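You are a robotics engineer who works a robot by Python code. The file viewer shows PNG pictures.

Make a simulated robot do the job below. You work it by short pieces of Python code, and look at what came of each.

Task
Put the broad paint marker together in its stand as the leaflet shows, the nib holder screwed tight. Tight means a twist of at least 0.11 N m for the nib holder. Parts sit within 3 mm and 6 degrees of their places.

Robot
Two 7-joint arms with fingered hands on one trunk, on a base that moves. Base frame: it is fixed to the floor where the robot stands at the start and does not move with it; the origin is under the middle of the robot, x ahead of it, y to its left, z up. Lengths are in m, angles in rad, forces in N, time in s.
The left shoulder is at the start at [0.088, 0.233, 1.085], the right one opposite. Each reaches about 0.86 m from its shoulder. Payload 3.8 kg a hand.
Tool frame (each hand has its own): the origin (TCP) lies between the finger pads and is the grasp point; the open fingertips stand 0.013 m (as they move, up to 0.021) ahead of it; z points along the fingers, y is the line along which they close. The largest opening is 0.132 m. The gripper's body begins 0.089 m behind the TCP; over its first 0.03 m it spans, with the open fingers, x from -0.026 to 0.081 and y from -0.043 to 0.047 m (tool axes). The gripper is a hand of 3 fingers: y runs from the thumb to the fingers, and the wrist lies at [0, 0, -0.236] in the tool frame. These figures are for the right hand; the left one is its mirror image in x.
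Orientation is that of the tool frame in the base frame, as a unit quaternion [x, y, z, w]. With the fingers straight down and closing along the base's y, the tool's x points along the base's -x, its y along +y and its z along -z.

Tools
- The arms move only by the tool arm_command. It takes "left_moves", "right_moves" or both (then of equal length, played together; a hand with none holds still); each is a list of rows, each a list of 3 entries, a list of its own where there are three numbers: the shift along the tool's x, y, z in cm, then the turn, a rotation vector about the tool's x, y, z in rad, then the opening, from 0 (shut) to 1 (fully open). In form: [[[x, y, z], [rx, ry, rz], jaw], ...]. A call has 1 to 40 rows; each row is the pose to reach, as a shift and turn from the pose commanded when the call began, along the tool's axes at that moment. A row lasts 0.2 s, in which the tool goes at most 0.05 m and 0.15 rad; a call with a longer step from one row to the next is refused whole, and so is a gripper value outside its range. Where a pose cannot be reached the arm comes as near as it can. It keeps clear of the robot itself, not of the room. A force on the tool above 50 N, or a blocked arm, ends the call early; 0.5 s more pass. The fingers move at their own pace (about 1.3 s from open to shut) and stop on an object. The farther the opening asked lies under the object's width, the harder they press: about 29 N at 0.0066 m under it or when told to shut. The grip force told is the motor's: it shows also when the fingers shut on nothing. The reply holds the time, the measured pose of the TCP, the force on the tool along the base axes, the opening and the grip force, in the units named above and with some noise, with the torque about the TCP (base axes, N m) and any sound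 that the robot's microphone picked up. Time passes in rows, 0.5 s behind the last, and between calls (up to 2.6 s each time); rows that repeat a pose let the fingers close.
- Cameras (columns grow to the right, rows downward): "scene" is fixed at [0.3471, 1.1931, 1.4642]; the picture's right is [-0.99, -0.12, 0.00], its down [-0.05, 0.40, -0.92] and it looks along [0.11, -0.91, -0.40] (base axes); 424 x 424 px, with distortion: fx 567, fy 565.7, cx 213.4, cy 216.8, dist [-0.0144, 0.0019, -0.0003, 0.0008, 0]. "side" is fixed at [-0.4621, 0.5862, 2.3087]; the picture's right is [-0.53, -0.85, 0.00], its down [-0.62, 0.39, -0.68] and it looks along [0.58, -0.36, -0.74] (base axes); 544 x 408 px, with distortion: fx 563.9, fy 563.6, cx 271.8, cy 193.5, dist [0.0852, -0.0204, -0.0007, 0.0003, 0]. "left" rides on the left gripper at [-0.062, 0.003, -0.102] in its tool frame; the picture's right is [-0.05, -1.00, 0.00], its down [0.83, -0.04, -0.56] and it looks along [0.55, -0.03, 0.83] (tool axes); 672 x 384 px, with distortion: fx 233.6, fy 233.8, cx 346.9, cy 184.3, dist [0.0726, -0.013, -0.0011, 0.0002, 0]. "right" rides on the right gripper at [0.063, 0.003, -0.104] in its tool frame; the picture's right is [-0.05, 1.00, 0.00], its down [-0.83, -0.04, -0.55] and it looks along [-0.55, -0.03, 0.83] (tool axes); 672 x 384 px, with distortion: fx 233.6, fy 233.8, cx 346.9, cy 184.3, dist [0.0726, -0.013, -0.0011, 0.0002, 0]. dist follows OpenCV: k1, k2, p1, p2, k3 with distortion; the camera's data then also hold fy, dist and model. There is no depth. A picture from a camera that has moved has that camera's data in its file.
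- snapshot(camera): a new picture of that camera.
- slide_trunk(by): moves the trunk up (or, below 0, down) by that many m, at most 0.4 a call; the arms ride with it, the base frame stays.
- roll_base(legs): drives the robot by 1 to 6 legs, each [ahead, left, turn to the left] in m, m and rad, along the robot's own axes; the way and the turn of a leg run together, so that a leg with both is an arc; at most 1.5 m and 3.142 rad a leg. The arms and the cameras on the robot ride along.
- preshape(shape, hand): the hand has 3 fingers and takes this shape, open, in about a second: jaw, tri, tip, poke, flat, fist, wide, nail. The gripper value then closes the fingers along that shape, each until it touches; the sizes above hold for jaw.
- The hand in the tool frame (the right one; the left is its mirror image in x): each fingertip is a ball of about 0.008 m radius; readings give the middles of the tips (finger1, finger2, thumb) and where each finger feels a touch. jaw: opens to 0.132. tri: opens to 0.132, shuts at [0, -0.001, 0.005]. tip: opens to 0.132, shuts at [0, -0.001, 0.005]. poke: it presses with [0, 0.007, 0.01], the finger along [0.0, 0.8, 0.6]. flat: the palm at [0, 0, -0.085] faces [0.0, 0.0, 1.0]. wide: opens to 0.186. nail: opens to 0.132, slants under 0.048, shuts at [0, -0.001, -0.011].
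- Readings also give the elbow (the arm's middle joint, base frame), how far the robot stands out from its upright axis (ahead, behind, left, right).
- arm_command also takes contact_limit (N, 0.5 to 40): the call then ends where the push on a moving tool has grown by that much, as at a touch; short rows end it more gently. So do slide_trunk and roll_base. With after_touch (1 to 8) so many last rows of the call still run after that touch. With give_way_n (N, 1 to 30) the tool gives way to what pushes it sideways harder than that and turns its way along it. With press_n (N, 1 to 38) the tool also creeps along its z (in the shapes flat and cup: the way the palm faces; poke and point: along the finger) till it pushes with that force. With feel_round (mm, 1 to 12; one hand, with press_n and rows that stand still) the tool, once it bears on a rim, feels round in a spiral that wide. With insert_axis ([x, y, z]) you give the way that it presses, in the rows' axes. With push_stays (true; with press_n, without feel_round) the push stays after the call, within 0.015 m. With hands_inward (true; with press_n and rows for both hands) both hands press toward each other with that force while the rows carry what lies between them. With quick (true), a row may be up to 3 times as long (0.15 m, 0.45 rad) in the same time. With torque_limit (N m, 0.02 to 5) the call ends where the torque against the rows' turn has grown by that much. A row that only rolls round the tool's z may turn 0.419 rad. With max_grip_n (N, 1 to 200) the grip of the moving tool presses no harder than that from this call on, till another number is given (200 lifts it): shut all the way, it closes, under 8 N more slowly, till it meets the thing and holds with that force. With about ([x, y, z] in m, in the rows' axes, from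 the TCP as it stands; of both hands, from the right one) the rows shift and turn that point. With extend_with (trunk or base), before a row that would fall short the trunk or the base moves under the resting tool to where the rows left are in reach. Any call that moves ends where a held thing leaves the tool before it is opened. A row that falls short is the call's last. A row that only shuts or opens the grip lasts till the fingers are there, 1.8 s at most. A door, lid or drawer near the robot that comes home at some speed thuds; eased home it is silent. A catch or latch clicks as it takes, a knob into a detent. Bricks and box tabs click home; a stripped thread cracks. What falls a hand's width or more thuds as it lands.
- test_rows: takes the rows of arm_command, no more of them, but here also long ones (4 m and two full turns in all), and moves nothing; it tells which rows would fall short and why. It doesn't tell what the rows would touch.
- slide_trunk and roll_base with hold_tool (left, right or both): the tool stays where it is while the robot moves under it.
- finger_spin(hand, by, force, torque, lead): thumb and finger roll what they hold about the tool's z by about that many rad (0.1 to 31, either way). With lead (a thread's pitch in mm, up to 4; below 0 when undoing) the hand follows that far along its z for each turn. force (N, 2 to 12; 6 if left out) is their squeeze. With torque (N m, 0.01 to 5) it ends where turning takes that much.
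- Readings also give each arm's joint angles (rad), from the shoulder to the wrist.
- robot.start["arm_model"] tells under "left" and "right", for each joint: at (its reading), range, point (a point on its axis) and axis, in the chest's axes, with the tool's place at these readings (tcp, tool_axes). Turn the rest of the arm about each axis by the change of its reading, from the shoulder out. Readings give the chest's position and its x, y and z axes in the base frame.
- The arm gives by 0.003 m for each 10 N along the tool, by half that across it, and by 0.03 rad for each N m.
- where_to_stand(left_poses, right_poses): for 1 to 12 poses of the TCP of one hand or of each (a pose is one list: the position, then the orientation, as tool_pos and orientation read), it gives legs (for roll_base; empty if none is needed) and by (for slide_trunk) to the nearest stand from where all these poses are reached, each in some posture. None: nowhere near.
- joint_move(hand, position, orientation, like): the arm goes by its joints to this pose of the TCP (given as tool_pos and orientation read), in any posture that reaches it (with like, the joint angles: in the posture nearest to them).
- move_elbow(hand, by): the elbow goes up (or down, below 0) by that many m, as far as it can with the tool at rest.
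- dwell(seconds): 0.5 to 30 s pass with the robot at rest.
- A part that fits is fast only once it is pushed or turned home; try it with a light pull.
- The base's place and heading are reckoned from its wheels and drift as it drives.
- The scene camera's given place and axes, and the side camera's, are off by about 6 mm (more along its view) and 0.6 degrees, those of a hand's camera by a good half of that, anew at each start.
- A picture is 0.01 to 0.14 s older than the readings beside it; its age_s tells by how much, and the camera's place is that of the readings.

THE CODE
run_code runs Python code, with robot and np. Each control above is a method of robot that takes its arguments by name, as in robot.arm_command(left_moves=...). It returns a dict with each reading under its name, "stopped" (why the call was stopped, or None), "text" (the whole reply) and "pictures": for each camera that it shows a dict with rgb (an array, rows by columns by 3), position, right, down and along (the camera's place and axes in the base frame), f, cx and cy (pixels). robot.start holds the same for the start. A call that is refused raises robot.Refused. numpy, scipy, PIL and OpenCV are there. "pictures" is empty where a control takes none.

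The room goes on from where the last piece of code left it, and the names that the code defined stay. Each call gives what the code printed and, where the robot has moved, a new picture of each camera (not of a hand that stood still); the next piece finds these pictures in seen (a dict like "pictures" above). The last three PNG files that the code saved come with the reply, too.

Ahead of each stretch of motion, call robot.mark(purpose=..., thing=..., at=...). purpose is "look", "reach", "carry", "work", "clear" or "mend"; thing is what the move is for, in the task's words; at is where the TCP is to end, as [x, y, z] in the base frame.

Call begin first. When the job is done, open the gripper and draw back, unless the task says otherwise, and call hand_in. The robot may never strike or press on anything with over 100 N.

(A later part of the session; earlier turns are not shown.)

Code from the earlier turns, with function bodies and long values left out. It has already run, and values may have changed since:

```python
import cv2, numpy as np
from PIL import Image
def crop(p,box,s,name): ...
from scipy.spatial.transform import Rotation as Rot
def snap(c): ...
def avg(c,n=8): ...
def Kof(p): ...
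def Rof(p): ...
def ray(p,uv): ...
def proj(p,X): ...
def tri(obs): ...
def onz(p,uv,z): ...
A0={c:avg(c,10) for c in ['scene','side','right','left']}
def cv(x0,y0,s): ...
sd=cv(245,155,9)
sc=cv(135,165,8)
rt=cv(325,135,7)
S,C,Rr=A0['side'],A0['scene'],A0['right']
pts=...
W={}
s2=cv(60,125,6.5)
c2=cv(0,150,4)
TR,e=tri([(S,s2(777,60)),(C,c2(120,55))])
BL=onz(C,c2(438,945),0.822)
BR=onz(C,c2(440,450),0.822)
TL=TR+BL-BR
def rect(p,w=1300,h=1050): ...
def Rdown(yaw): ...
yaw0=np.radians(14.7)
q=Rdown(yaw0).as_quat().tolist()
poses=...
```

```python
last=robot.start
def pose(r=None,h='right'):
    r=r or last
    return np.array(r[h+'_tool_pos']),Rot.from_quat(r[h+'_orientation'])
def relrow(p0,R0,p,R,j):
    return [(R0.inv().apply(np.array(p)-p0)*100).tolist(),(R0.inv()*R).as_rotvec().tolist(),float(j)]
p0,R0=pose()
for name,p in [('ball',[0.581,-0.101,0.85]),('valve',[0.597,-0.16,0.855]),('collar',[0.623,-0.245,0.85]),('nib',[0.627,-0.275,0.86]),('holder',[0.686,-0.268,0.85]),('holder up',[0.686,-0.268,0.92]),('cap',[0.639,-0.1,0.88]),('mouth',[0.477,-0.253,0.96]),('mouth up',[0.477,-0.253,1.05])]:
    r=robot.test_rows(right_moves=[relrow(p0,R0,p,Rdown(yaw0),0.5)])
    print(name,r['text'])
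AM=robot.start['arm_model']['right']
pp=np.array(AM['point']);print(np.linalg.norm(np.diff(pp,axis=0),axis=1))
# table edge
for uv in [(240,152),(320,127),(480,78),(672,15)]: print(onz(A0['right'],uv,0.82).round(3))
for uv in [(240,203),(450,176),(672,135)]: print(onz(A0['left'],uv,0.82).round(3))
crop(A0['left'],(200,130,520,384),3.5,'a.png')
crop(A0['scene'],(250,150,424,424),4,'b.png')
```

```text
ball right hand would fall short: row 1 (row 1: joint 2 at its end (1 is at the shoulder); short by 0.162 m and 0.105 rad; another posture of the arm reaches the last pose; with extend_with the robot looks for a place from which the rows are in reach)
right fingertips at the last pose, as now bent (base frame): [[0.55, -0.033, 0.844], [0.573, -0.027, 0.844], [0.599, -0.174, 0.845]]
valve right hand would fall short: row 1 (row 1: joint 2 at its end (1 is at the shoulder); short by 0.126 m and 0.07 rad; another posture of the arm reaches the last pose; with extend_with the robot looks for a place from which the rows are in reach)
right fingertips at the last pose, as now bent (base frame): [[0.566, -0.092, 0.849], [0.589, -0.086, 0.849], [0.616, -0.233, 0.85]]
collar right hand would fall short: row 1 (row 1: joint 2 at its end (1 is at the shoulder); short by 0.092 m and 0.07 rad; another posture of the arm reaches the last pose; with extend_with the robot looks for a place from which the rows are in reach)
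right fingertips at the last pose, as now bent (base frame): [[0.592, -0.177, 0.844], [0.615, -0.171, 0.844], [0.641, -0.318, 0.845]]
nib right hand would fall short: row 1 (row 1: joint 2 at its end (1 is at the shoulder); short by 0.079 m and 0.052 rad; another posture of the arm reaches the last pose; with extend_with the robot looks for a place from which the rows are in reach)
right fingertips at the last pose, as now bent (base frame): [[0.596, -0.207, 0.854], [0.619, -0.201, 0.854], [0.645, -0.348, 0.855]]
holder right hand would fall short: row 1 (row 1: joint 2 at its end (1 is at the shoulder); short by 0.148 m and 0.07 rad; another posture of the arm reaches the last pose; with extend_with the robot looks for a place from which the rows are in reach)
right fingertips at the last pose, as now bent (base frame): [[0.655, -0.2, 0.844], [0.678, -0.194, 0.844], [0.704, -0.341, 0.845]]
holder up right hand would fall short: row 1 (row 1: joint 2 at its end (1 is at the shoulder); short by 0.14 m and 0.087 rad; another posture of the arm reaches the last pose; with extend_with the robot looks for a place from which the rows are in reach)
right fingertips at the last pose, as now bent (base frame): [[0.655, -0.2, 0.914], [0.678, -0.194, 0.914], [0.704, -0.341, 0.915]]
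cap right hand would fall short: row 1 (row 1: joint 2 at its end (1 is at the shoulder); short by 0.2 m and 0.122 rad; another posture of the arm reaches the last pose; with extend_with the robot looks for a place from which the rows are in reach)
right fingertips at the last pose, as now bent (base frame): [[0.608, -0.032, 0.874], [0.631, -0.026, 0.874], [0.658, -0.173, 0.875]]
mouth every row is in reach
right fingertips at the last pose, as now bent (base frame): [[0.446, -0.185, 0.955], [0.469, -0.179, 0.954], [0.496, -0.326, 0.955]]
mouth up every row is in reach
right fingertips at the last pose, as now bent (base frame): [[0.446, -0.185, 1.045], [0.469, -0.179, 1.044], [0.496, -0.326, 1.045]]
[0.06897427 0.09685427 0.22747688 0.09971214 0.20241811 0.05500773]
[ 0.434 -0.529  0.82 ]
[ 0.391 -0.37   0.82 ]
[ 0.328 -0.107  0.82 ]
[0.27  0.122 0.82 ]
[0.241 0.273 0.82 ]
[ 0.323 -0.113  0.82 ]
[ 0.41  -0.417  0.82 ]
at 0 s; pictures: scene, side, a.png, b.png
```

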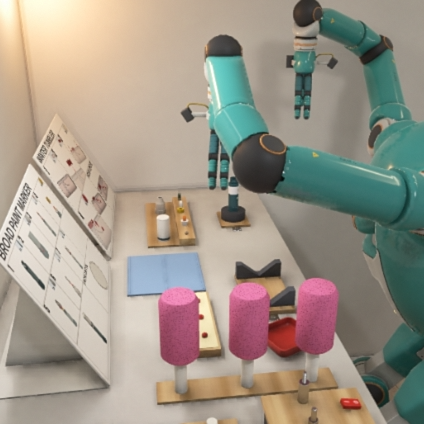

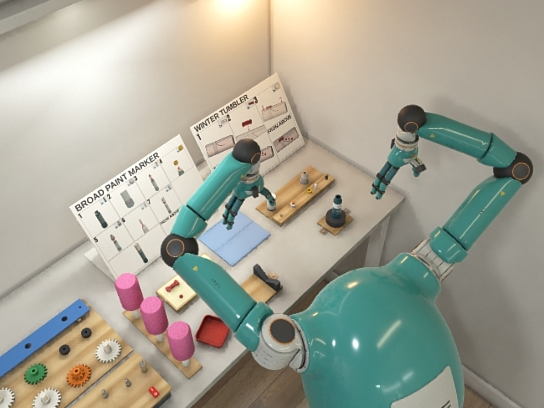

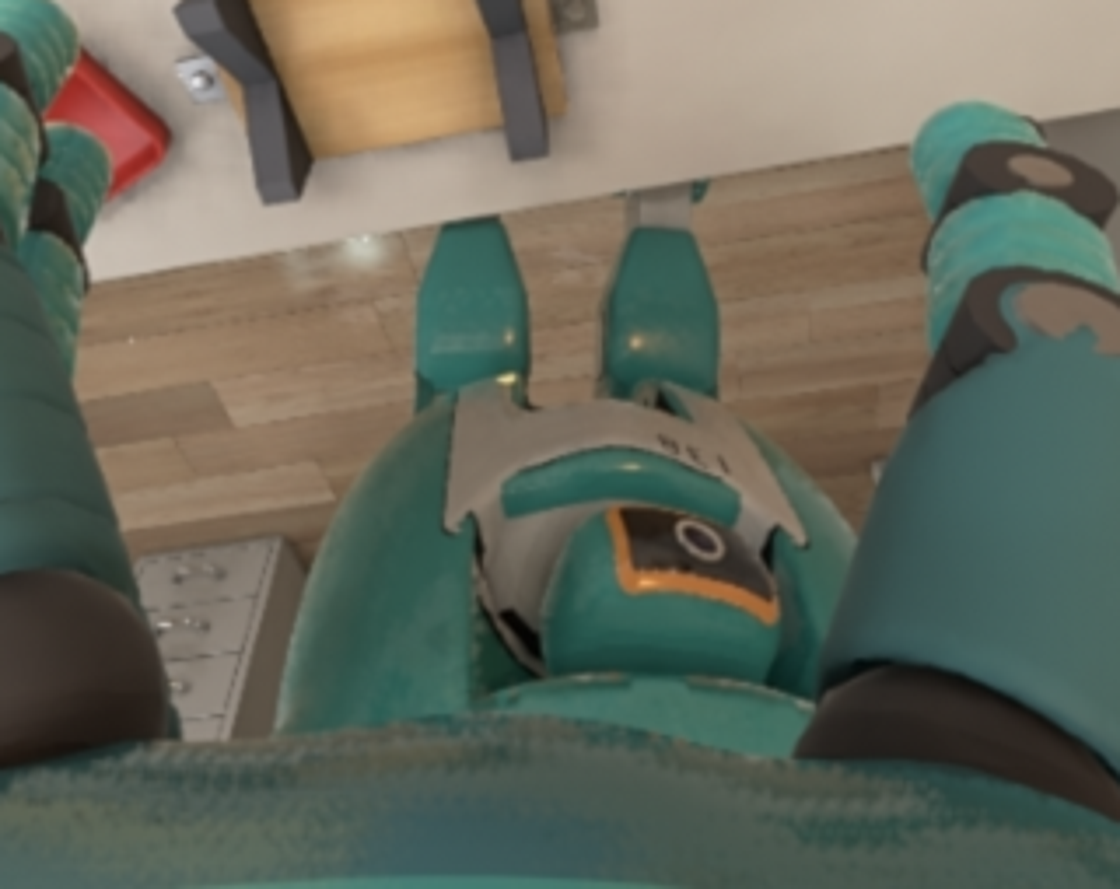

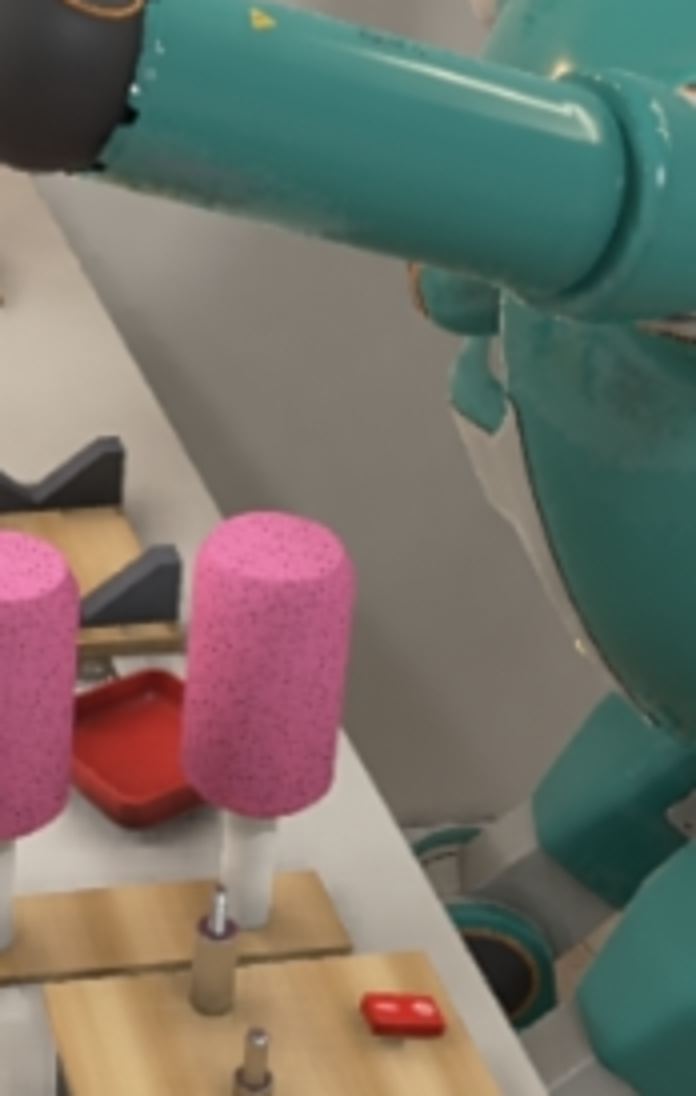

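```python
from scipy.optimize import least_squares
AMs=robot.start['arm_model']
def fk(q,h='right'):
    M=AMs[h];R=np.eye(3);t=np.zeros(3);pts=[]
    for i in range(7):
        a=np.array(M['axis'][i]);p=np.array(M['point'][i])
        pts.append(R@p+t)
        Ri=Rot.from_rotvec(a/np.linalg.norm(a)*(q[i]-M['at'][i])).as_matrix()
        t=t+R@(p-Ri@p);R=R@Ri
    return R@np.array(M['tcp'])+t,R@np.array(M['tool_axes']).T,np.array(pts)
cp=np.array(robot.start['chest position']);cR=np.array(robot.start['chest axes']).T
t,R,pts=fk(AMs['right']['at']);print(cp+cR@t,(cR@R).round(3),cp+cR@pts[3])
rng=np.array(AMs['right']['range'])
def ik(p,Rt,cp,cR,q0):
    pc=cR.T@(np.array(p)-cp);Rc=cR.T@Rt.as_matrix()
    mid=rng.mean(1);half=(rng[:,1]-rng[:,0])/2
    def f(q):
        t,R,_=fk(q)
        return np.r_[(t-pc)*300,Rot.from_matrix(R@Rc.T).as_rotvec()*100,((q-mid)/half)**7]
    s=least_squares(f,np.clip(q0,rng[:,0]+1e-3,rng[:,1]-1e-3),bounds=(rng[:,0],rng[:,1]),max_nfev=150)
    t,R,pts=fk(s.x)
    return s.x,np.linalg.norm(t-pc),np.min(np.minimum(s.x-rng[:,0],rng[:,1]-s.x)),cp+cR@pts[3]
keys=[('ball',[0.581,-0.101,0.85]),('ballup',[0.581,-0.101,0.97]),('holder',[0.686,-0.268,0.85]),('holder up',[0.686,-0.268,0.93]),('cap',[0.639,-0.1,0.88]),('cap up',[0.639,-0.1,0.98]),('mouth',[0.477,-0.253,0.96]),('mouth up',[0.477,-0.253,1.07])]
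for st in [(0,0,0),(0.15,0,0),(0.10,0,0.25),(0.13,0.03,0.25)]:
    Rb=Rot.from_euler('z',st[2]).as_matrix();cp2=Rb@cp+[st[0],st[1],0];cR2=Rb@cR
    print(st)
    for n,p in keys:
        qq,e,m,el=ik(p,Rdown(yaw0),cp2,cR2,np.array(AMs['right']['at']))
        print('  ',n,qq.round(2),round(e,4),round(m,2),el.round(2))
for a,b in [((126,282),(179,296)),((152,305),(249,291)),((179,330),(318,286))]:
    print(tri([(S,a),(C,b)]))
```

```text
[ 0.30635271 -0.3157      1.12633253] [[-1.     0.     0.001]
 [ 0.     1.     0.   ]
 [-0.001  0.    -1.   ]] [ 0.10333537 -0.5044      1.24988441]
(0, 0, 0)
   ball [-1.06  2.57  1.57  1.72 -1.39  1.21  2.28] 0.0903 0.0 [ 0.3  -0.43  1.15]
   ballup [-0.83  2.57  1.57  1.63 -1.22  1.39  2.24] 0.0832 0.0 [ 0.3  -0.41  1.19]
   holder [-1.14  2.57  1.57  1.26 -1.36  1.26  1.82] 0.0798 0.0 [ 0.31 -0.43  1.13]
   holder up [-1.    2.57  1.57  1.21 -1.31  1.4   1.8 ] 0.0759 0.0 [ 0.3  -0.42  1.16]
   cap [-1.02  2.57  1.57  1.61 -1.35  1.21  2.19] 0.1151 0.0 [ 0.3  -0.42  1.15]
   cap up [-0.85  2.57  1.57  1.54 -1.24  1.35  2.15] 0.1116 0.0 [ 0.3  -0.42  1.19]
   mouth [-0.65  2.4   1.3   1.74 -1.13  1.47  2.13] 0.0 0.17 [ 0.25 -0.45  1.21]
   mouth up [-0.44  2.45  1.3   1.54 -1.    1.71  2.06] 0.0001 0.11 [ 0.24 -0.43  1.25]
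(0.15, 0, 0)
   ball [-1.02  2.57  1.57  2.04 -1.42  1.27  2.61] 0.037 0.0 [ 0.45 -0.42  1.15]
   ballup [-0.73  2.57  1.57  1.93 -1.14  1.45  2.54] 0.0272 0.0 [ 0.44 -0.41  1.21]
   holder [-0.91  2.54  1.26  1.53 -1.22  1.26  2.  ] 0.0001 0.02 [ 0.45 -0.43  1.17]
   holder up [-0.81  2.51  1.35  1.49 -1.18  1.45  1.98] 0.0001 0.06 [ 0.44 -0.43  1.19]
   cap [-0.97  2.57  1.57  1.89 -1.34  1.3   2.46] 0.0509 0.0 [ 0.45 -0.42  1.16]
   cap up [-0.75  2.57  1.57  1.79 -1.16  1.45  2.41] 0.0463 0.0 [ 0.44 -0.41  1.21]
   mouth [-0.19  2.12  1.02  2.33 -1.05  1.45  2.42] 0.0 0.19 [ 0.32 -0.51  1.22]
   mouth up [ 0.4   2.26  0.66  2.11 -0.74  1.61  2.25] 0.0 0.3 [ 0.29 -0.48  1.27]
(0.1, 0, 0.25)
   ball [-0.79  2.46  1.21  1.97 -1.3   1.19  2.6 ] 0.0001 0.11 [ 0.48 -0.36  1.19]
   ballup [-0.58  2.41  1.31  1.88 -1.09  1.47  2.53] 0.0 0.16 [ 0.45 -0.37  1.22]
   holder [ 1.93  1.64 -1.59  1.73 -1.37  1.34  2.06] 0.0 0.66 [ 0.45 -0.44  1.15]
   holder up [-0.54  2.25  0.94  1.53 -1.11  1.4   1.93] 0.0 0.31 [ 0.43 -0.42  1.2 ]
   cap [-0.83  2.51  1.3   1.71 -1.23  1.3   2.42] 0.0001 0.06 [ 0.48 -0.35  1.19]
   cap up [-0.69  2.49  1.4   1.62 -1.13  1.54  2.38] 0.0001 0.07 [ 0.47 -0.35  1.21]
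   mouth [-0.6   1.79  1.44  2.34 -1.15  1.67  2.46] 0.0 0.17 [ 0.33 -0.51  1.16]
   mouth up [-0.59  1.89  1.76  2.11 -0.94  1.95  2.49] 0.0001 0.05 [ 0.35 -0.49  1.18]
(0.13, 0.03, 0.25)
   ball [-0.66  2.36  1.06  2.12 -1.3   1.14  2.63] 0.0 0.21 [ 0.48 -0.36  1.2 ]
   ballup [-0.35  2.31  1.09  2.03 -1.04  1.42  2.53] 0.0 0.25 [ 0.45 -0.37  1.24]
   holder [ 1.85  1.76 -1.52  1.84 -1.38  1.34  2.04] 0.0 0.67 [ 0.45 -0.44  1.15]
   holder up [ 2.16  1.79 -1.64  1.8  -1.3   1.53  2.01] 0.0 0.48 [ 0.44 -0.44  1.17]
   cap [-0.72  2.4   1.17  1.88 -1.22  1.26  2.45] 0.0 0.17 [ 0.49 -0.35  1.2 ]
   cap up [-0.56  2.37  1.26  1.79 -1.09  1.5   2.4 ] 0.0 0.19 [ 0.48 -0.35  1.22]
   mouth [-0.7   1.63  1.57  2.42 -1.13  1.71  2.4 ] 0.0001 0.09 [ 0.32 -0.5   1.14]
   mouth up [ 1.56  2.34 -0.52  2.26 -0.76  1.75  2.18] 0.0 0.23 [ 0.27 -0.46  1.23]
(array([0.48886603, 0.46405211, 1.0074749 ]), [0.001, 0.001])
(array([0.38478808, 0.43336926, 1.00610159]), [0.0004, 0.0004])
(array([0.27878885, 0.40510969, 1.00689548]), [0.0006, 0.0006])
at 0 s; pictures: none, as the robot has not moved
```

```python
qB=np.array([2.2,1.3,-1.2,1.6,-1.3,1.5,2.2])
for st in [(0,0,0),(0.05,0,0),(0.1,0,0),(0.05,0,0.15),(0.06,0,0.25)]:
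    Rb=Rot.from_euler('z',st[2]).as_matrix();cp2=Rb@cp+[st[0],st[1],0];cR2=Rb@cR
    print(st)
    for n,p in keys:
        qq,e,m,el=ik(p,Rdown(yaw0),cp2,cR2,qB)
        print('  ',n,qq.round(2),round(e,4),round(m,2),el.round(2))
for n,p in keys:
    print(n,robot.where_to_stand(right_poses=[p+q])['text'].replace('\n',' '))
```

```text
(0, 0, 0)
   ball [ 2.19  0.85 -1.72  1.41 -1.27  1.31  2.27] 0.0 0.7 [ 0.39 -0.32  1.15]
   ballup [ 2.4   0.87 -1.73  1.33 -1.1   1.49  2.2 ] 0.0 0.52 [ 0.37 -0.31  1.22]
   holder [ 2.06  0.84 -1.71  0.75 -1.21  1.43  1.62] 0.0 0.57 [ 0.4  -0.33  1.12]
   holder up [ 2.22  0.84 -1.81  0.67 -1.1   1.55  1.57] 0.0 0.46 [ 0.39 -0.32  1.16]
   cap [ 2.21  0.71 -1.72  1.03 -1.18  1.41  2.05] 0.0 0.59 [ 0.4  -0.28  1.15]
   cap up [ 2.4   0.69 -1.81  0.92 -1.03  1.55  1.97] 0.0 0.46 [ 0.39 -0.26  1.21]
   mouth [ 2.36  1.45 -1.67  1.92 -1.21  1.51  2.23] 0.0 0.5 [ 0.27 -0.47  1.2 ]
   mouth up [ 2.58  1.41 -1.67  1.73 -1.06  1.73  2.16] 0.0 0.28 [ 0.26 -0.45  1.24]
(0.05, 0, 0)
   ball [ 2.25  0.93 -1.78  1.66 -1.27  1.24  2.42] 0.0 0.58 [ 0.43 -0.34  1.18]
   ballup [ 2.43  0.97 -1.7   1.58 -1.12  1.46  2.35] 0.0 0.54 [ 0.41 -0.34  1.23]
   holder [ 2.07  1.05 -1.68  1.17 -1.28  1.38  1.84] 0.0 0.63 [ 0.42 -0.39  1.13]
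   holder up [ 2.25  1.06 -1.77  1.13 -1.17  1.48  1.79] 0.0 0.52 [ 0.41 -0.38  1.18]
   cap [ 2.24  0.84 -1.72  1.36 -1.22  1.36  2.23] 0.0 0.65 [ 0.44 -0.32  1.17]
   cap up [ 2.42  0.85 -1.74  1.26 -1.08  1.51  2.16] 0.0 0.5 [ 0.42 -0.31  1.22]
   mouth [ 2.36  1.56 -1.63  2.11 -1.2   1.52  2.33] 0.0 0.4 [ 0.3  -0.49  1.2 ]
   mouth up [ 2.58  1.52 -1.59  1.92 -1.02  1.76  2.28] 0.0 0.25 [ 0.29 -0.48  1.24]
(0.1, 0, 0)
   ball [ 2.34  0.98 -1.87  1.87 -1.28  1.15  2.56] 0.0 0.44 [ 0.47 -0.35  1.2 ]
   ballup [ 2.47  1.05 -1.7   1.8  -1.11  1.42  2.49] 0.0 0.5 [ 0.44 -0.36  1.24]
   holder [ 2.07  1.2  -1.66  1.47 -1.33  1.35  1.99] 0.0 0.65 [ 0.44 -0.43  1.14]
   holder up [ 2.26  1.22 -1.73  1.44 -1.21  1.46  1.95] 0.0 0.54 [ 0.43 -0.42  1.19]
   cap [ 2.29  0.93 -1.76  1.61 -1.23  1.3   2.38] 0.0 0.62 [ 0.48 -0.34  1.19]
   cap up [ 2.44  0.96 -1.7   1.53 -1.1   1.48  2.32] 0.0 0.52 [ 0.46 -0.34  1.23]
   mouth [ 2.36  1.65 -1.57  2.29 -1.17  1.53  2.42] 0.0 0.22 [ 0.32 -0.51  1.2 ]
   mouth up [ 2.58  1.61 -1.5   2.09 -0.97  1.78  2.39] 0.0 0.23 [ 0.32 -0.49  1.23]
(0.05, 0, 0.15)
   ball [ 2.24  1.16 -1.81  1.83 -1.32  1.23  2.51] 0.0 0.49 [ 0.45 -0.35  1.18]
   ballup [ 2.43  1.21 -1.73  1.75 -1.14  1.47  2.44] 0.0 0.54 [ 0.43 -0.36  1.22]
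   holder [ 2.01  1.33 -1.65  1.38 -1.31  1.37  1.91] 0.0 0.64 [ 0.43 -0.41  1.14]
   holder up [ 2.23  1.34 -1.75  1.34 -1.22  1.49  1.88] 0.0 0.52 [ 0.42 -0.4   1.18]
   cap [ 2.22  1.09 -1.74  1.56 -1.25  1.34  2.33] 0.0 0.67 [ 0.46 -0.33  1.17]
   cap up [ 2.41  1.1  -1.75  1.47 -1.13  1.51  2.27] 0.0 0.5 [ 0.44 -0.33  1.22]
   mouth [ 2.29  1.81 -1.54  2.23 -1.2   1.58  2.36] 0.0 0.28 [ 0.3  -0.5   1.18]
   mouth up [ 2.57  1.74 -1.53  2.03 -1.03  1.85  2.35] 0.0 0.16 [ 0.31 -0.48  1.21]
(0.06, 0, 0.25)
   ball [ 2.23  1.34 -1.82  1.97 -1.36  1.24  2.58] 0.0 0.42 [ 0.47 -0.36  1.18]
   ballup [ 2.43  1.38 -1.73  1.89 -1.16  1.49  2.51] 0.0 0.49 [ 0.45 -0.37  1.22]
   holder [ 1.96  1.53 -1.61  1.54 -1.34  1.36  1.97] 0.0 0.65 [ 0.44 -0.42  1.14]
   holder up [ 2.21  1.55 -1.73  1.5  -1.26  1.5   1.94] 0.0 0.51 [ 0.43 -0.42  1.18]
   cap [ 2.22  1.28 -1.75  1.72 -1.29  1.33  2.4 ] 0.0 0.6 [ 0.48 -0.35  1.18]
   cap up [ 2.41  1.29 -1.74  1.63 -1.16  1.52  2.35] 0.0 0.48 [ 0.46 -0.34  1.22]
   mouth [ 1.    2.18 -0.35  2.28 -1.02  1.39  2.25] 0.0 0.23 [ 0.28 -0.48  1.23]
   mouth up [ 2.37  1.91 -1.27  2.12 -0.99  1.93  2.41] 0.0001 0.08 [ 0.33 -0.48  1.19]
ball legs: [[0.075, 0.0, 0.0]] by: 0.0
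ballup legs: [[0.075, 0.0, 0.0]] by: 0.0
holder legs: [[0.15, 0.0, 0.0]] by: 0.0
holder up legs: [[0.15, 0.0, 0.0]] by: 0.0
cap legs: [[0.075, 0.075, 0.0]] by: 0.0
cap up legs: [[0.15, 0.0, 0.0]] by: 0.0
mouth legs: [] by: 0.0
mouth up legs: [] by: 0.0
at 0 s; pictures: scene, side
```

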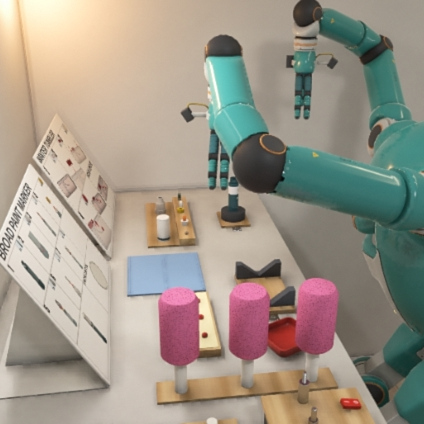

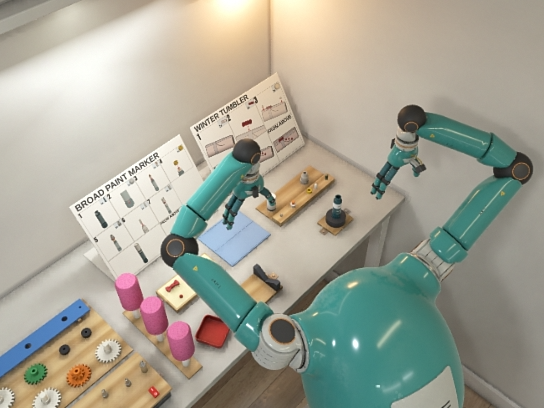

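```python
def overlay(p,box,s,name,pts=(),circles=()):
    im=np.array(Image.fromarray(p['rgb']).crop(box).resize((int((box[2]-box[0])*s),int((box[3]-box[1])*s)),Image.BICUBIC)).copy()
    def T(uv): return (int(round(((uv[0]+0.5-box[0])*s-0.5)*16)),int(round(((uv[1]+0.5-box[1])*s-0.5)*16)))
    for uv in pts: cv2.circle(im,T(uv),2*16,(255,0,0),-1,cv2.LINE_AA,4)
    for c in circles:
        for uv in c: cv2.circle(im,T(uv),16,(255,0,255),-1,cv2.LINE_AA,4)
    if name: Image.fromarray(im).save(name)
    return im
def sphere_sil(p,c,r,n=40):
    d=np.array(c)-p['position'];L=np.linalg.norm(d);d/=L
    a=np.cross(d,[0.3,0.2,1]);a/=np.linalg.norm(a);b=np.cross(d,a)
    th=np.linspace(0,2*np.pi,n,endpoint=False)
    rr=r*np.sqrt(1-(r/L)**2)
    return proj(p,c-d*r*r/L+rr*(np.outer(np.cos(th),a)+np.outer(np.sin(th),b)))
p0,R0=pose()
tips=p0+R0.apply(robot.start['right_fingertips'])
cs=[sphere_sil(A0['right'],t,0.008) for t in tips]
overlay(A0['right'],(130,140,240,230),8,'a.png',circles=cs)
overlay(A0['right'],(455,110,565,220),8,'b.png',circles=cs)
print(R0.inv().apply(A0['right']['position']-p0), R0.inv().apply(Rof(A0['right'])))
wp=[0.48,-0.2,1.04]
qq,e,m,el=ik(wp,Rdown(yaw0),cp,cR,qB);print(qq.round(2),e,m,el)
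qa=np.array(AMs['right']['at'])
for s in np.linspace(0,1,9):
    t,R,pts=fk(qa+s*(qq-qa));print((cp+cR@t).round(3),(cR@R)[:,2].round(2),(cp+cR@pts[3]).round(2))
print(robot.test_rows(right_moves=[relrow(p0,R0,wp,Rdown(yaw0),0.5)])['text'])
```

```text
[ 0.06299167  0.0015     -0.10422619] [[-5.29986940e-02  9.98600000e-01  7.05998694e-04]
 [-8.31010939e-01 -4.38000000e-02 -5.54639089e-01]
 [-5.53836891e-01 -3.01000000e-02  8.32109337e-01]]
[ 2.53  1.31 -1.64  1.78 -1.07  1.64  2.29] 8.295044203240627e-06 0.3704327020679783 [ 0.2920192  -0.43013504  1.24249935]
[ 0.306 -0.316  1.126] [ 0.  0. -1.] [ 0.1  -0.5   1.25]
[ 0.328 -0.33   1.113] [ 0.02  0.13 -0.99] [ 0.11 -0.52  1.22]
[ 0.353 -0.331  1.096] [ 0.02  0.24 -0.97] [ 0.13 -0.54  1.19]
[ 0.38  -0.319  1.079] [ 0.    0.31 -0.95] [ 0.16 -0.54  1.17]
[ 0.405 -0.295  1.063] [-0.03  0.34 -0.94] [ 0.19 -0.53  1.16]
[ 0.428 -0.265  1.05 ] [-0.06  0.32 -0.95] [ 0.23 -0.52  1.16]
[ 0.447 -0.235  1.041] [-0.07  0.25 -0.96] [ 0.26 -0.49  1.18]
[ 0.464 -0.211  1.037] [-0.06  0.14 -0.99] [ 0.28 -0.46  1.21]
[ 0.48 -0.2   1.04] [ 0.  0. -1.] [ 0.29 -0.43  1.24]
every row is in reach
right fingertips at the last pose, as now bent (base frame): [[0.449, -0.132, 1.035], [0.472, -0.126, 1.034], [0.499, -0.273, 1.035]]
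at 0 s; pictures: scene, side, a.png, b.png
```

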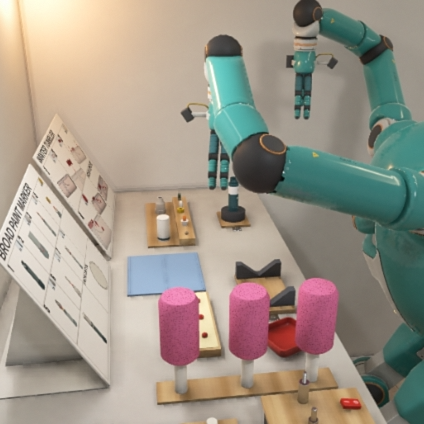

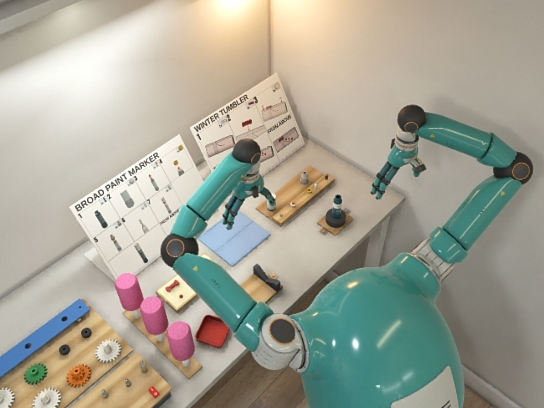

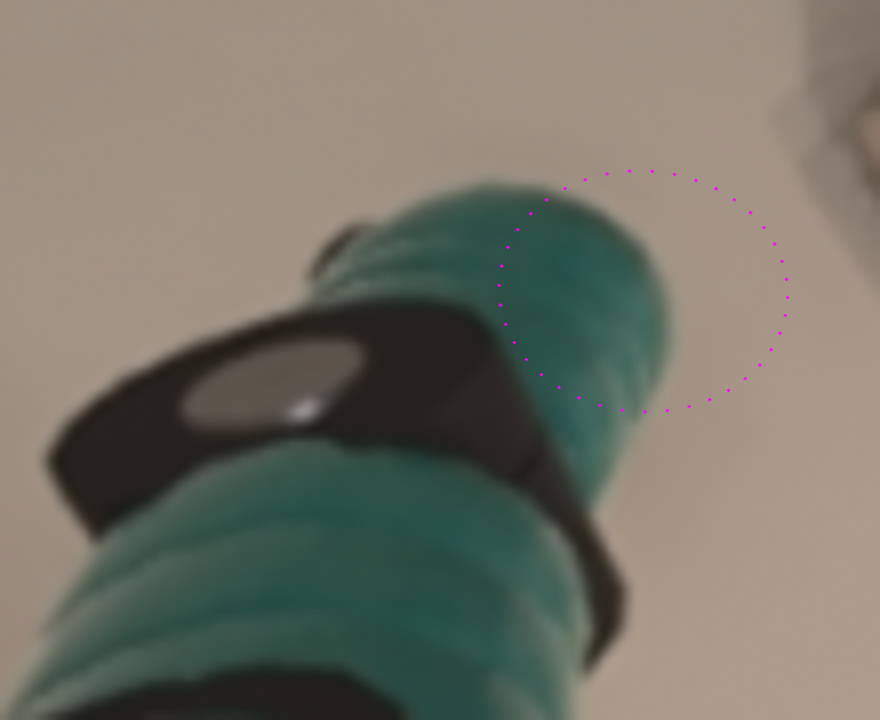

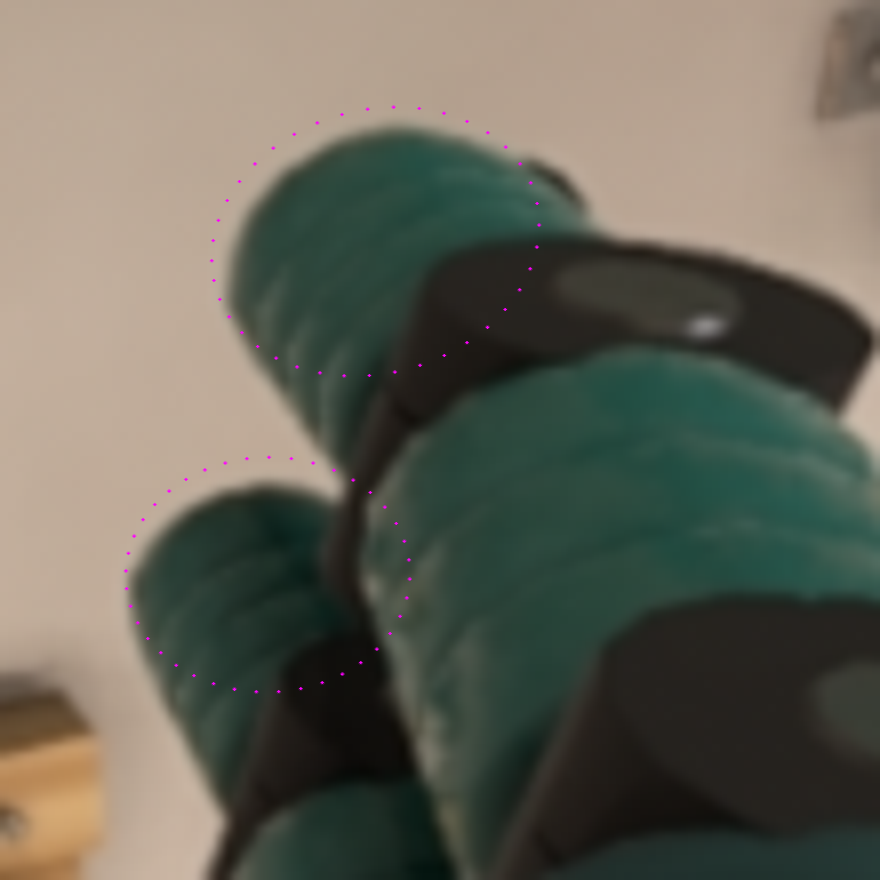

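```python
def show(r,keys=('right_tool_pos','right_orientation','right_wrist_force','right_torque','right_grip_width','right_grip_force','right_fingertips','right_joint angles')):
    print('\n'.join(l for l in r['text'].split('\n') if not l.startswith('left_') and not l.startswith(('trunk travel','stands out','chest axes','robot x'))))
r=robot.snapshot(camera='right');print(r.keys(),r['text'])
robot.mark(purpose='reach',thing='mixing ball',at=[0.581,-0.101,0.85])
last=robot.preshape(shape='nail',hand='right');show(last)
A0n=avg('right',6);R0n=last
last=robot.joint_move(hand='right',position=wp,orientation=q,like=qq.tolist());show(last)
```

```text
dict_keys(['stopped', 'text', 'taken', 'pictures']) taken
t: 0.9
right_tool_pos: [0.3066, -0.3149, 1.1276]
right_orientation: [0.0, 1.0, 0.0, 0.0]
right_wrist_force: [0.4, -0.7, -0.3]
right_torque: [-0.03, 0.02, -0.01]
right_grip_width: 0.1319
right_grip_force: 0.1
right_shape: nail
right_fingertips: [[0.0118, 0.0739, 0.0057], [-0.0122, 0.0743, 0.0055], [0.0, -0.0747, 0.0041]]
right_joint angles: [0.81, 2.176, 0.379, 1.998, -0.716, 1.883, 2.391]
right_elbow: [0.1033, -0.5058, 1.2507]
chest position: [0.0411, -0.0005, 1.0734]
t: 4.7
right_tool_pos: [0.48, -0.1999, 1.0412]
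right_orientation: [-0.128, 0.992, 0.0, 0.0]
right_wrist_force: [0.8, -0.3, -0.6]
right_torque: [0.01, -0.01, -0.01]
right_grip_width: 0.1319
right_grip_force: 0.0
right_shape: nail
right_fingertips: [[0.0118, 0.0739, 0.0057], [-0.0122, 0.0743, 0.0055], [0.0, -0.0747, 0.0041]]
right_joint angles: [2.461, 1.309, -1.564, 1.782, -1.094, 1.665, 2.304]
right_elbow: [0.2989, -0.4343, 1.2348]
chest position: [0.041, -0.0008, 1.0761]
at 5 s; pictures: scene, right, side
```

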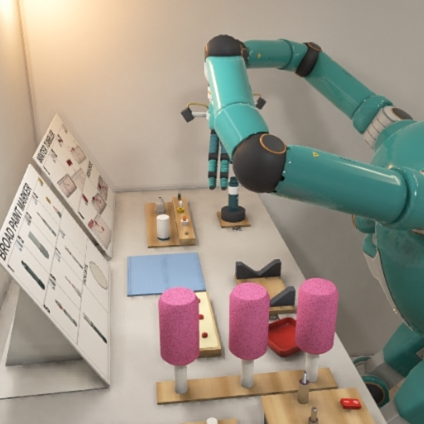

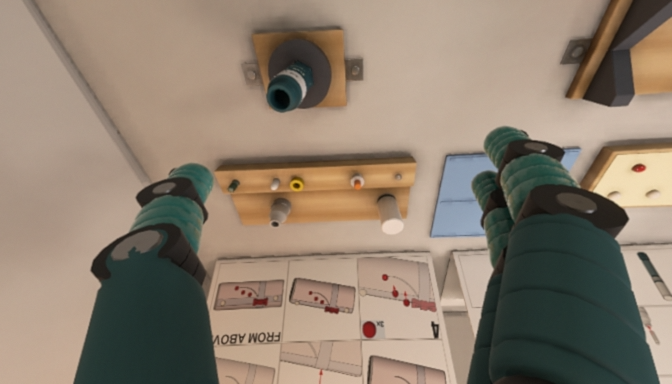

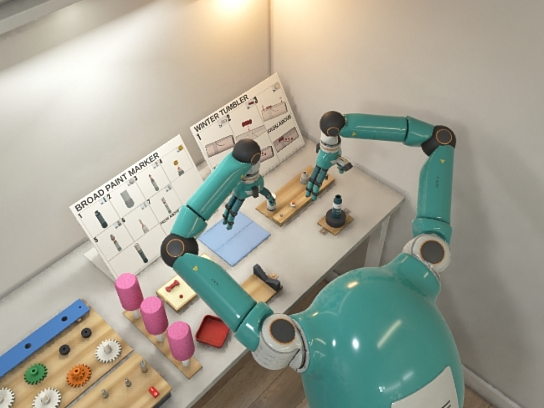

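```python
A1=avg('right',8);r1=last
print(A1['position'],A1['along'],last['pictures']['right']['position'] if last['pictures'] else None)
p1,R1=pose();print(R1.inv().apply(A1['position']-p1),R1.inv().apply(Rof(A1)).round(4))
print([snap('right')['position'] for i in range(3)])
crop(A1,(235,15,375,125),8,'a.png')
crop(A1,(210,145,320,240),10,'b.png')
crop(A1,(320,145,430,240),10,'c.png')
```

```text
[ 0.4188 -0.2139  1.1446] [ 0.544   0.1143 -0.8313] None
[ 0.06274923  0.00199345 -0.1034    ] [[-0.0515  0.9986 -0.0013]
 [-0.8301 -0.0436 -0.5559]
 [-0.5552 -0.0275  0.8313]]
[array([ 0.4188, -0.2139,  1.1446]), array([ 0.4188, -0.2139,  1.1446]), array([ 0.4188, -0.2139,  1.1446])]
at 5 s; pictures: a.png, b.png, c.png
```

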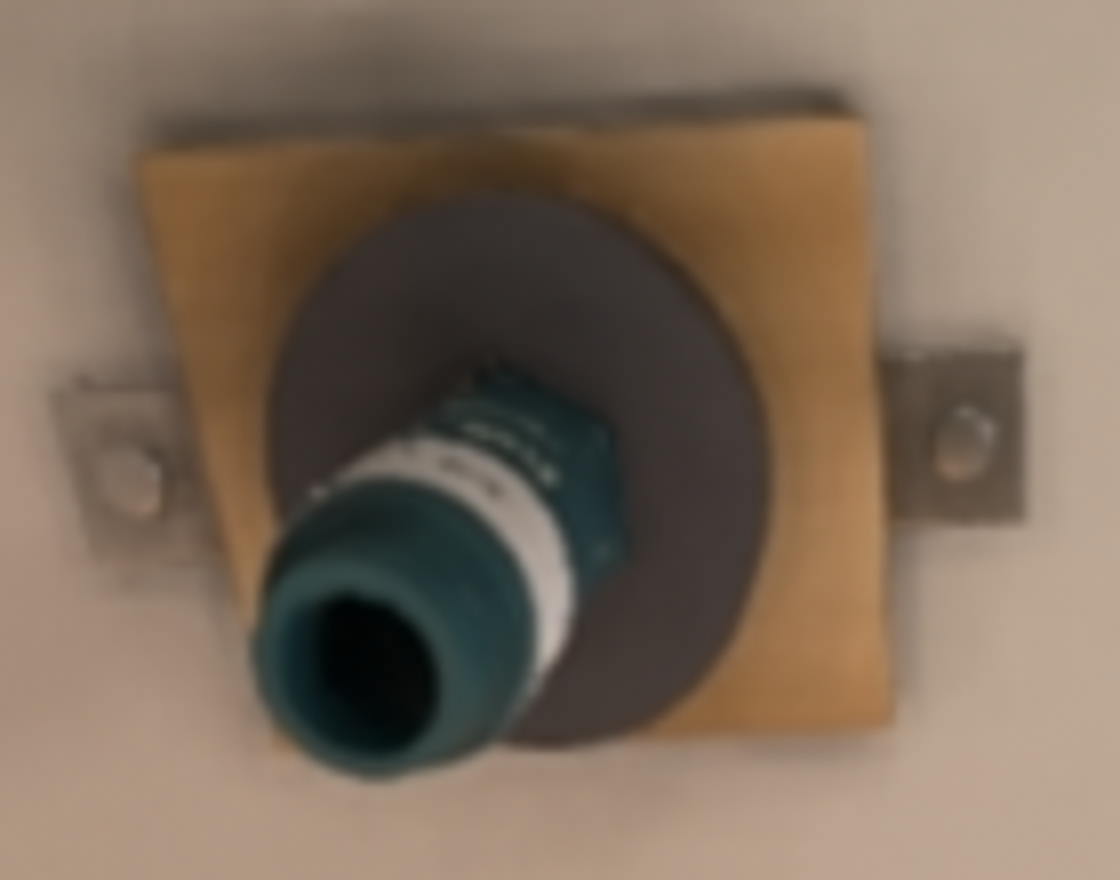

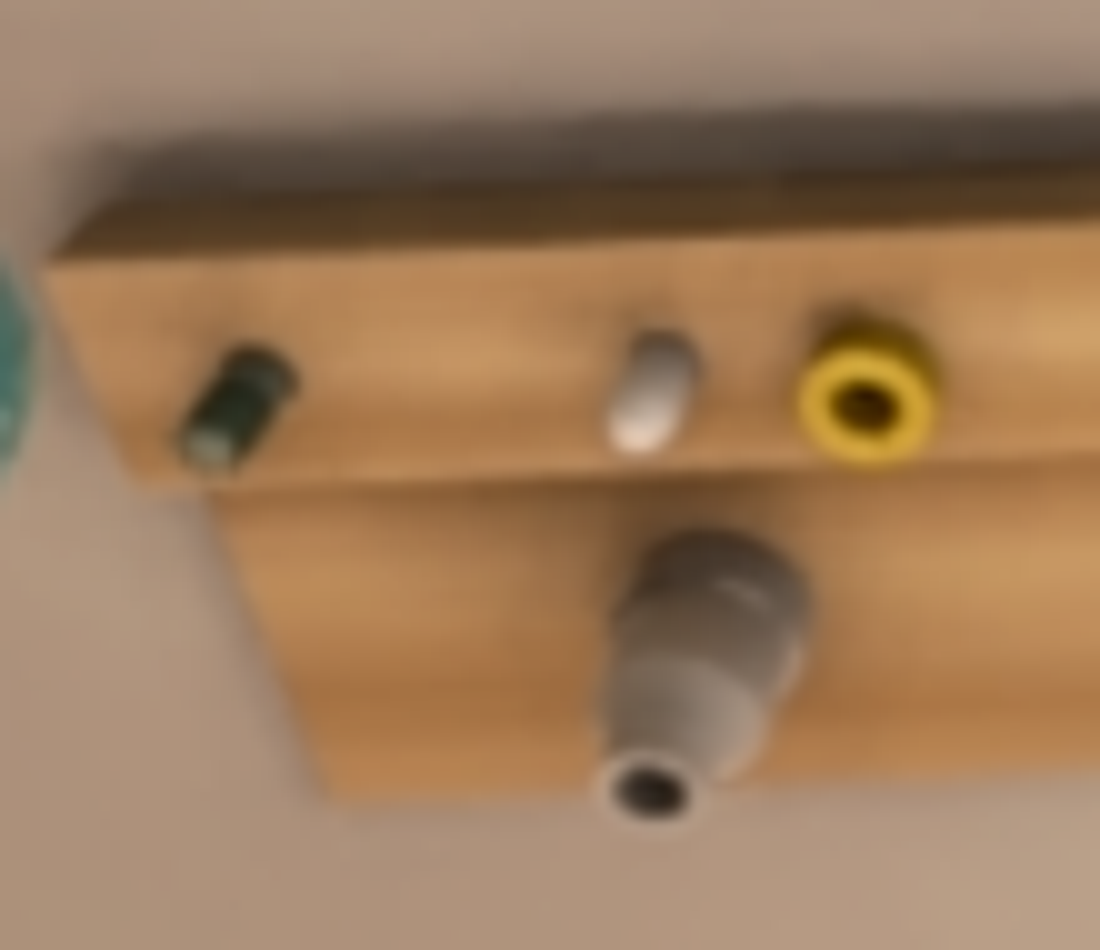

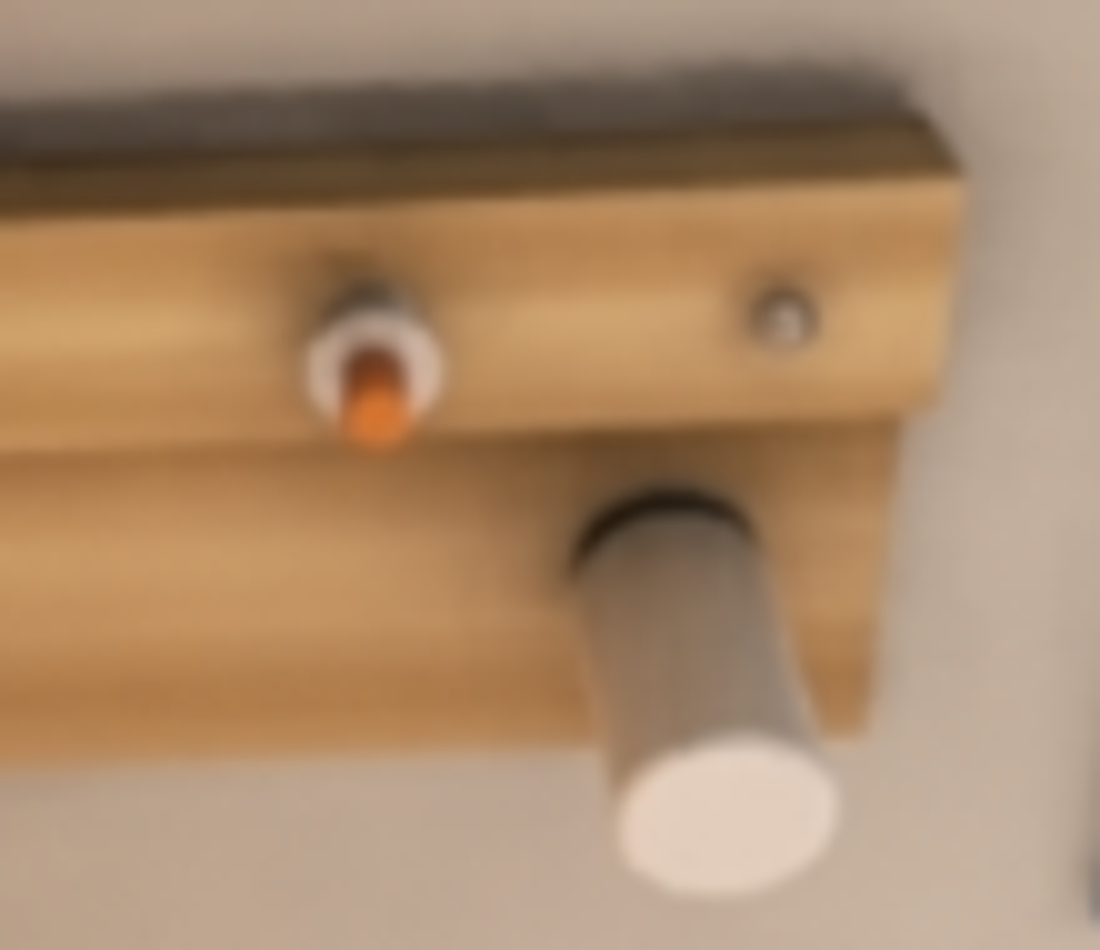

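```python
c=cv(235,15,8);b=cv(210,145,10);d=cv(320,145,10)
V={}  # view name -> (picture, reading, features)
V['v1']=(A1,r1,{'mouth':c(362,672),'pNR':c(138,157),'pNL':c(865,120),'pFL':c(893,725),'pFR':c(272,748),'sR':c(130,475),'sL':c(965,443),
 'rNR':b(47,266),'rFR':b(135,490),'bFR':b(328,803),'nibG':b(208,447),'nibW':b(634,428),'collar':b(867,405),'holder':b(652,790),
 'rNL':d(963,178),'rFL':d(938,408),'bFL':d(866,738),'ball':d(785,320),'valve':d(377,418),'flange':d(375,368),'cap':d(728,815)})
V['v0']=(A0['right'],robot.start,{'mouth':rt(475,509),'pNR':rt(194,163),'pNL':rt(553,58),'pFL':rt(605,303),'pFR':rt(270,388),'sR':rt(192,288),'sL':rt(622,170),
 'rNR':rt(58,682),'rFR':rt(100,762),'bFR':rt(170,872),'nibG':rt(148,745),'nibW':rt(335,712),'collar':rt(427,677),'holder':rt(358,863),
 'rNL':rt(995,470),'rFL':rt(998,563),'bFL':rt(988,706),'ball':rt(914,546),'valve':rt(727,638),'flange':rt(718,608),'cap':rt(944,794)})
for k in V['v1'][2]:
    X,e=tri([(V[v][0],V[v][2][k]) for v in V]);print(k,X.round(4),e)
from scipy.spatial.transform import Slerp
from scipy.interpolate import CubicSpline,PchipInterpolator
cmd=[np.array(wp,float),Rdown(yaw0),1.0]
def path_rows(wps,R1=None,j1=None,step=0.035,nmin=2,jfrac=1.0):
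    p0,R0,j0=cmd
    R1=R1 or R0; j1=j0 if j1 is None else j1
    Pw=np.array([p0]+[np.array(w,float) for w in wps])
    s=np.r_[0,np.cumsum(np.maximum(np.linalg.norm(np.diff(Pw,axis=0),axis=1),1e-6))]
    f=PchipInterpolator(s,Pw,axis=0)
    ang=(R0.inv()*R1).magnitude()
    n=max(nmin,int(np.ceil(1.35*s[-1]/step)),int(np.ceil(1.35*ang/0.13)))
    u=np.arange(1,n+1)/n; w=0.6*(3*u**2-2*u**3)+0.4*u
    sl=Slerp([0,1],Rot.concatenate([R0,R1]))
    return [relrow(p0,R0,f(x*s[-1]),sl(min(x,1)),j0+(j1-j0)*min(1,uu/jfrac)) for x,uu in zip(w,u)],[Pw[-1],R1,j1]
def go(wps,R1=None,j1=None,step=0.035,nmin=2,jfrac=1.0,quiet=False,**kw):
    global last,cmd
    rows,c1=path_rows(wps,R1,j1,step,nmin,jfrac)
    t=robot.test_rows(right_moves=rows)['text']
    if not t.startswith('every row'):
        print('NOT MOVED',t);return None
    last=robot.arm_command(right_moves=rows,**kw)
    if last['stopped']:
        print('STOPPED',last['stopped']); cmd=[np.array(last['right_tool_pos']),c1[1],c1[2]]
    else: cmd=c1
    if not quiet: show(last)
    return last
go([[0.581,-0.101,0.905]],j1=0.2,nmin=7)
```

```text
mouth [ 0.4764 -0.2559  0.9517] [0.0002, 0.0002]
pNR [ 0.4511 -0.3143  0.8302] [0.0002, 0.0002]
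pNL [ 0.4258 -0.2179  0.8288] [0.0011, 0.0011]
pFL [ 0.5031 -0.1974  0.8293] [0.0004, 0.0004]
pFR [ 0.5268 -0.2951  0.8321] [0.0004, 0.0004]
sR [ 0.4914 -0.3168  0.8302] [0.0001, 0.0001]
sL [ 0.4616 -0.1955  0.8259] [0.0012, 0.0012]
rNR [ 0.6319 -0.3668  0.8447] [0.0001, 0.0001]
rFR [ 0.6674 -0.3557  0.8482] [0.0006, 0.0006]
bFR [ 0.7452 -0.3357  0.8323] [0.0009, 0.0009]
nibG [ 0.6455 -0.3383  0.862 ] [0.0009, 0.0009]
nibW [ 0.6264 -0.2782  0.8677] [0.0001, 0.0001]
collar [ 0.6246 -0.2478  0.8556] [0.0002, 0.0002]
holder [ 0.6884 -0.2712  0.8757] [0.0003, 0.0003]
rNL [ 0.5572 -0.0838  0.8457] [0.0004, 0.0004]
rFL [ 0.6003 -0.0699  0.8382] [0.0008, 0.0008]
bFL [ 0.6845 -0.0468  0.8182] [0.0005, 0.0005]
ball [ 0.585  -0.1013  0.8463] [0.0005, 0.0005]
valve [ 0.6014 -0.1605  0.8664] [0.0001, 0.0001]
flange [ 0.5998 -0.1605  0.8552] [0.0002, 0.0002]
cap [ 0.6444 -0.0983  0.8903] [0.0003, 0.0003]
t: 6.8
right_tool_pos: [0.5824, -0.1023, 0.903]
right_orientation: [-0.128, 0.992, 0.0, 0.0]
right_wrist_force: [-1.2, 0.0, -0.4]
right_torque: [0.02, 0.02, 0.02]
right_grip_width: 0.0422
right_grip_force: 0.1
right_shape: nail
right_fingertips: [[0.0122, 0.0229, -0.0108], [-0.0117, 0.0237, -0.0112], [0.0001, -0.0301, -0.0111]]
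right_joint angles: [2.236, 0.871, -1.649, 1.386, -1.239, 1.424, 2.255]
right_elbow: [0.3852, -0.3211, 1.1741]
right joints allow a turn about the tool's z of: [0.698, -5.236]
chest position: [0.0409, -0.0008, 1.0763]
at 7 s; pictures: scene, right, side
```

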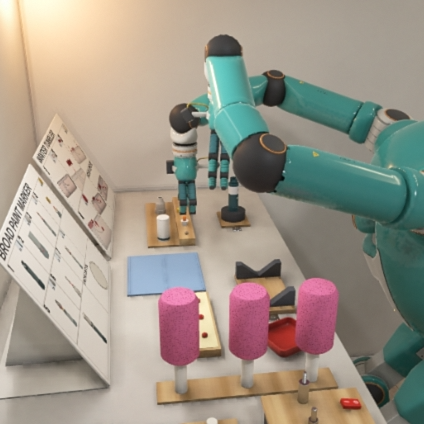

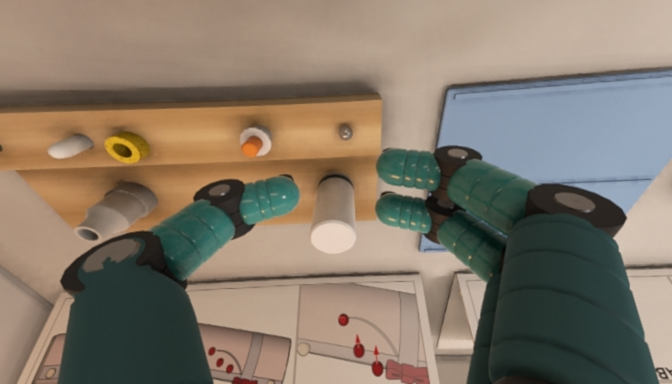

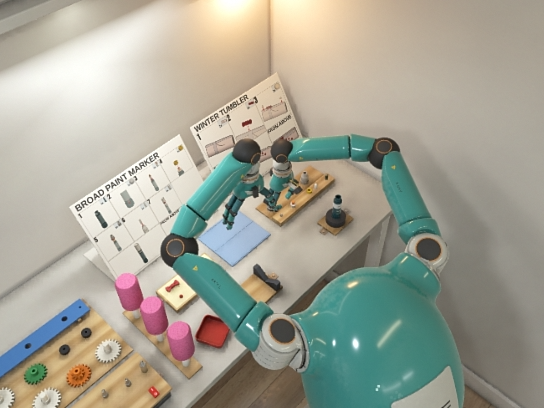

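```python
A2=avg('right',8)
print(A2['position'],last['pictures']['right']['position'])
def tcp_of(p):
    Rc=np.array([[-0.0523,0.9986,0.0],[-0.8305,-0.0437,-0.5553],[-0.5545,-0.0288,0.8317]])
    Rt=Rot.from_matrix(Rof(p).T@Rc)
    return p['position']-Rt.apply([0.063,0.002,-0.104]),Rt
print(tcp_of(A2)[0],tcp_of(A2)[1].as_quat())
print(robot.test_rows(right_moves=[[[0,0,0],[0,0,0],0.2]])['text'])
crop(A2,(230,85,450,265),5,'a.png')
crop(A2,(0,90,180,250),6,'b.png')
crop(avg('scene',6),(140,130,240,255),8,'c.png')
```

```text
Traceback (most recent call last):
  File "code12", line 3, in <module>
    print(A2['position'],last['pictures']['right']['position'])
                         ~~~~~~~~~~~~~~~~^^^^^^^^^
KeyError: 'right'
at 7 s; pictures: none, as the robot has not moved
```

```python
print(A2['position'],seen['right']['position'])
def tcp_of(p):
    Rc=np.array([[-0.0523,0.9986,0.0],[-0.8305,-0.0437,-0.5553],[-0.5545,-0.0288,0.8317]])
    Rt=Rot.from_matrix(Rof(p).T@Rc)
    return p['position']-Rt.apply([0.063,0.002,-0.104]),Rt
print(tcp_of(A2)[0],tcp_of(A2)[1].as_quat())
print(robot.test_rows(right_moves=[[[0,0,0],[0,0,0],0.2]])['text'])
crop(A2,(230,85,450,265),5,'a.png')
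crop(A2,(0,90,180,250),6,'b.png')
crop(avg('scene',6),(140,130,240,255),8,'c.png')
```

```text
[ 0.5201 -0.1157  1.0087] [ 0.5201 -0.1157  1.0087]
[ 0.58155005 -0.10157339  0.90471284] [-1.27722270e-01  9.91809856e-01  4.78341710e-04  5.56967349e-05]
every row is in reach
right fingertips at the last pose, as now bent (base frame): [[0.564, -0.083, 0.915], [0.587, -0.077, 0.915], [0.588, -0.128, 0.916]]
at 7 s; pictures: scene, side, a.png, b.png, c.png
```

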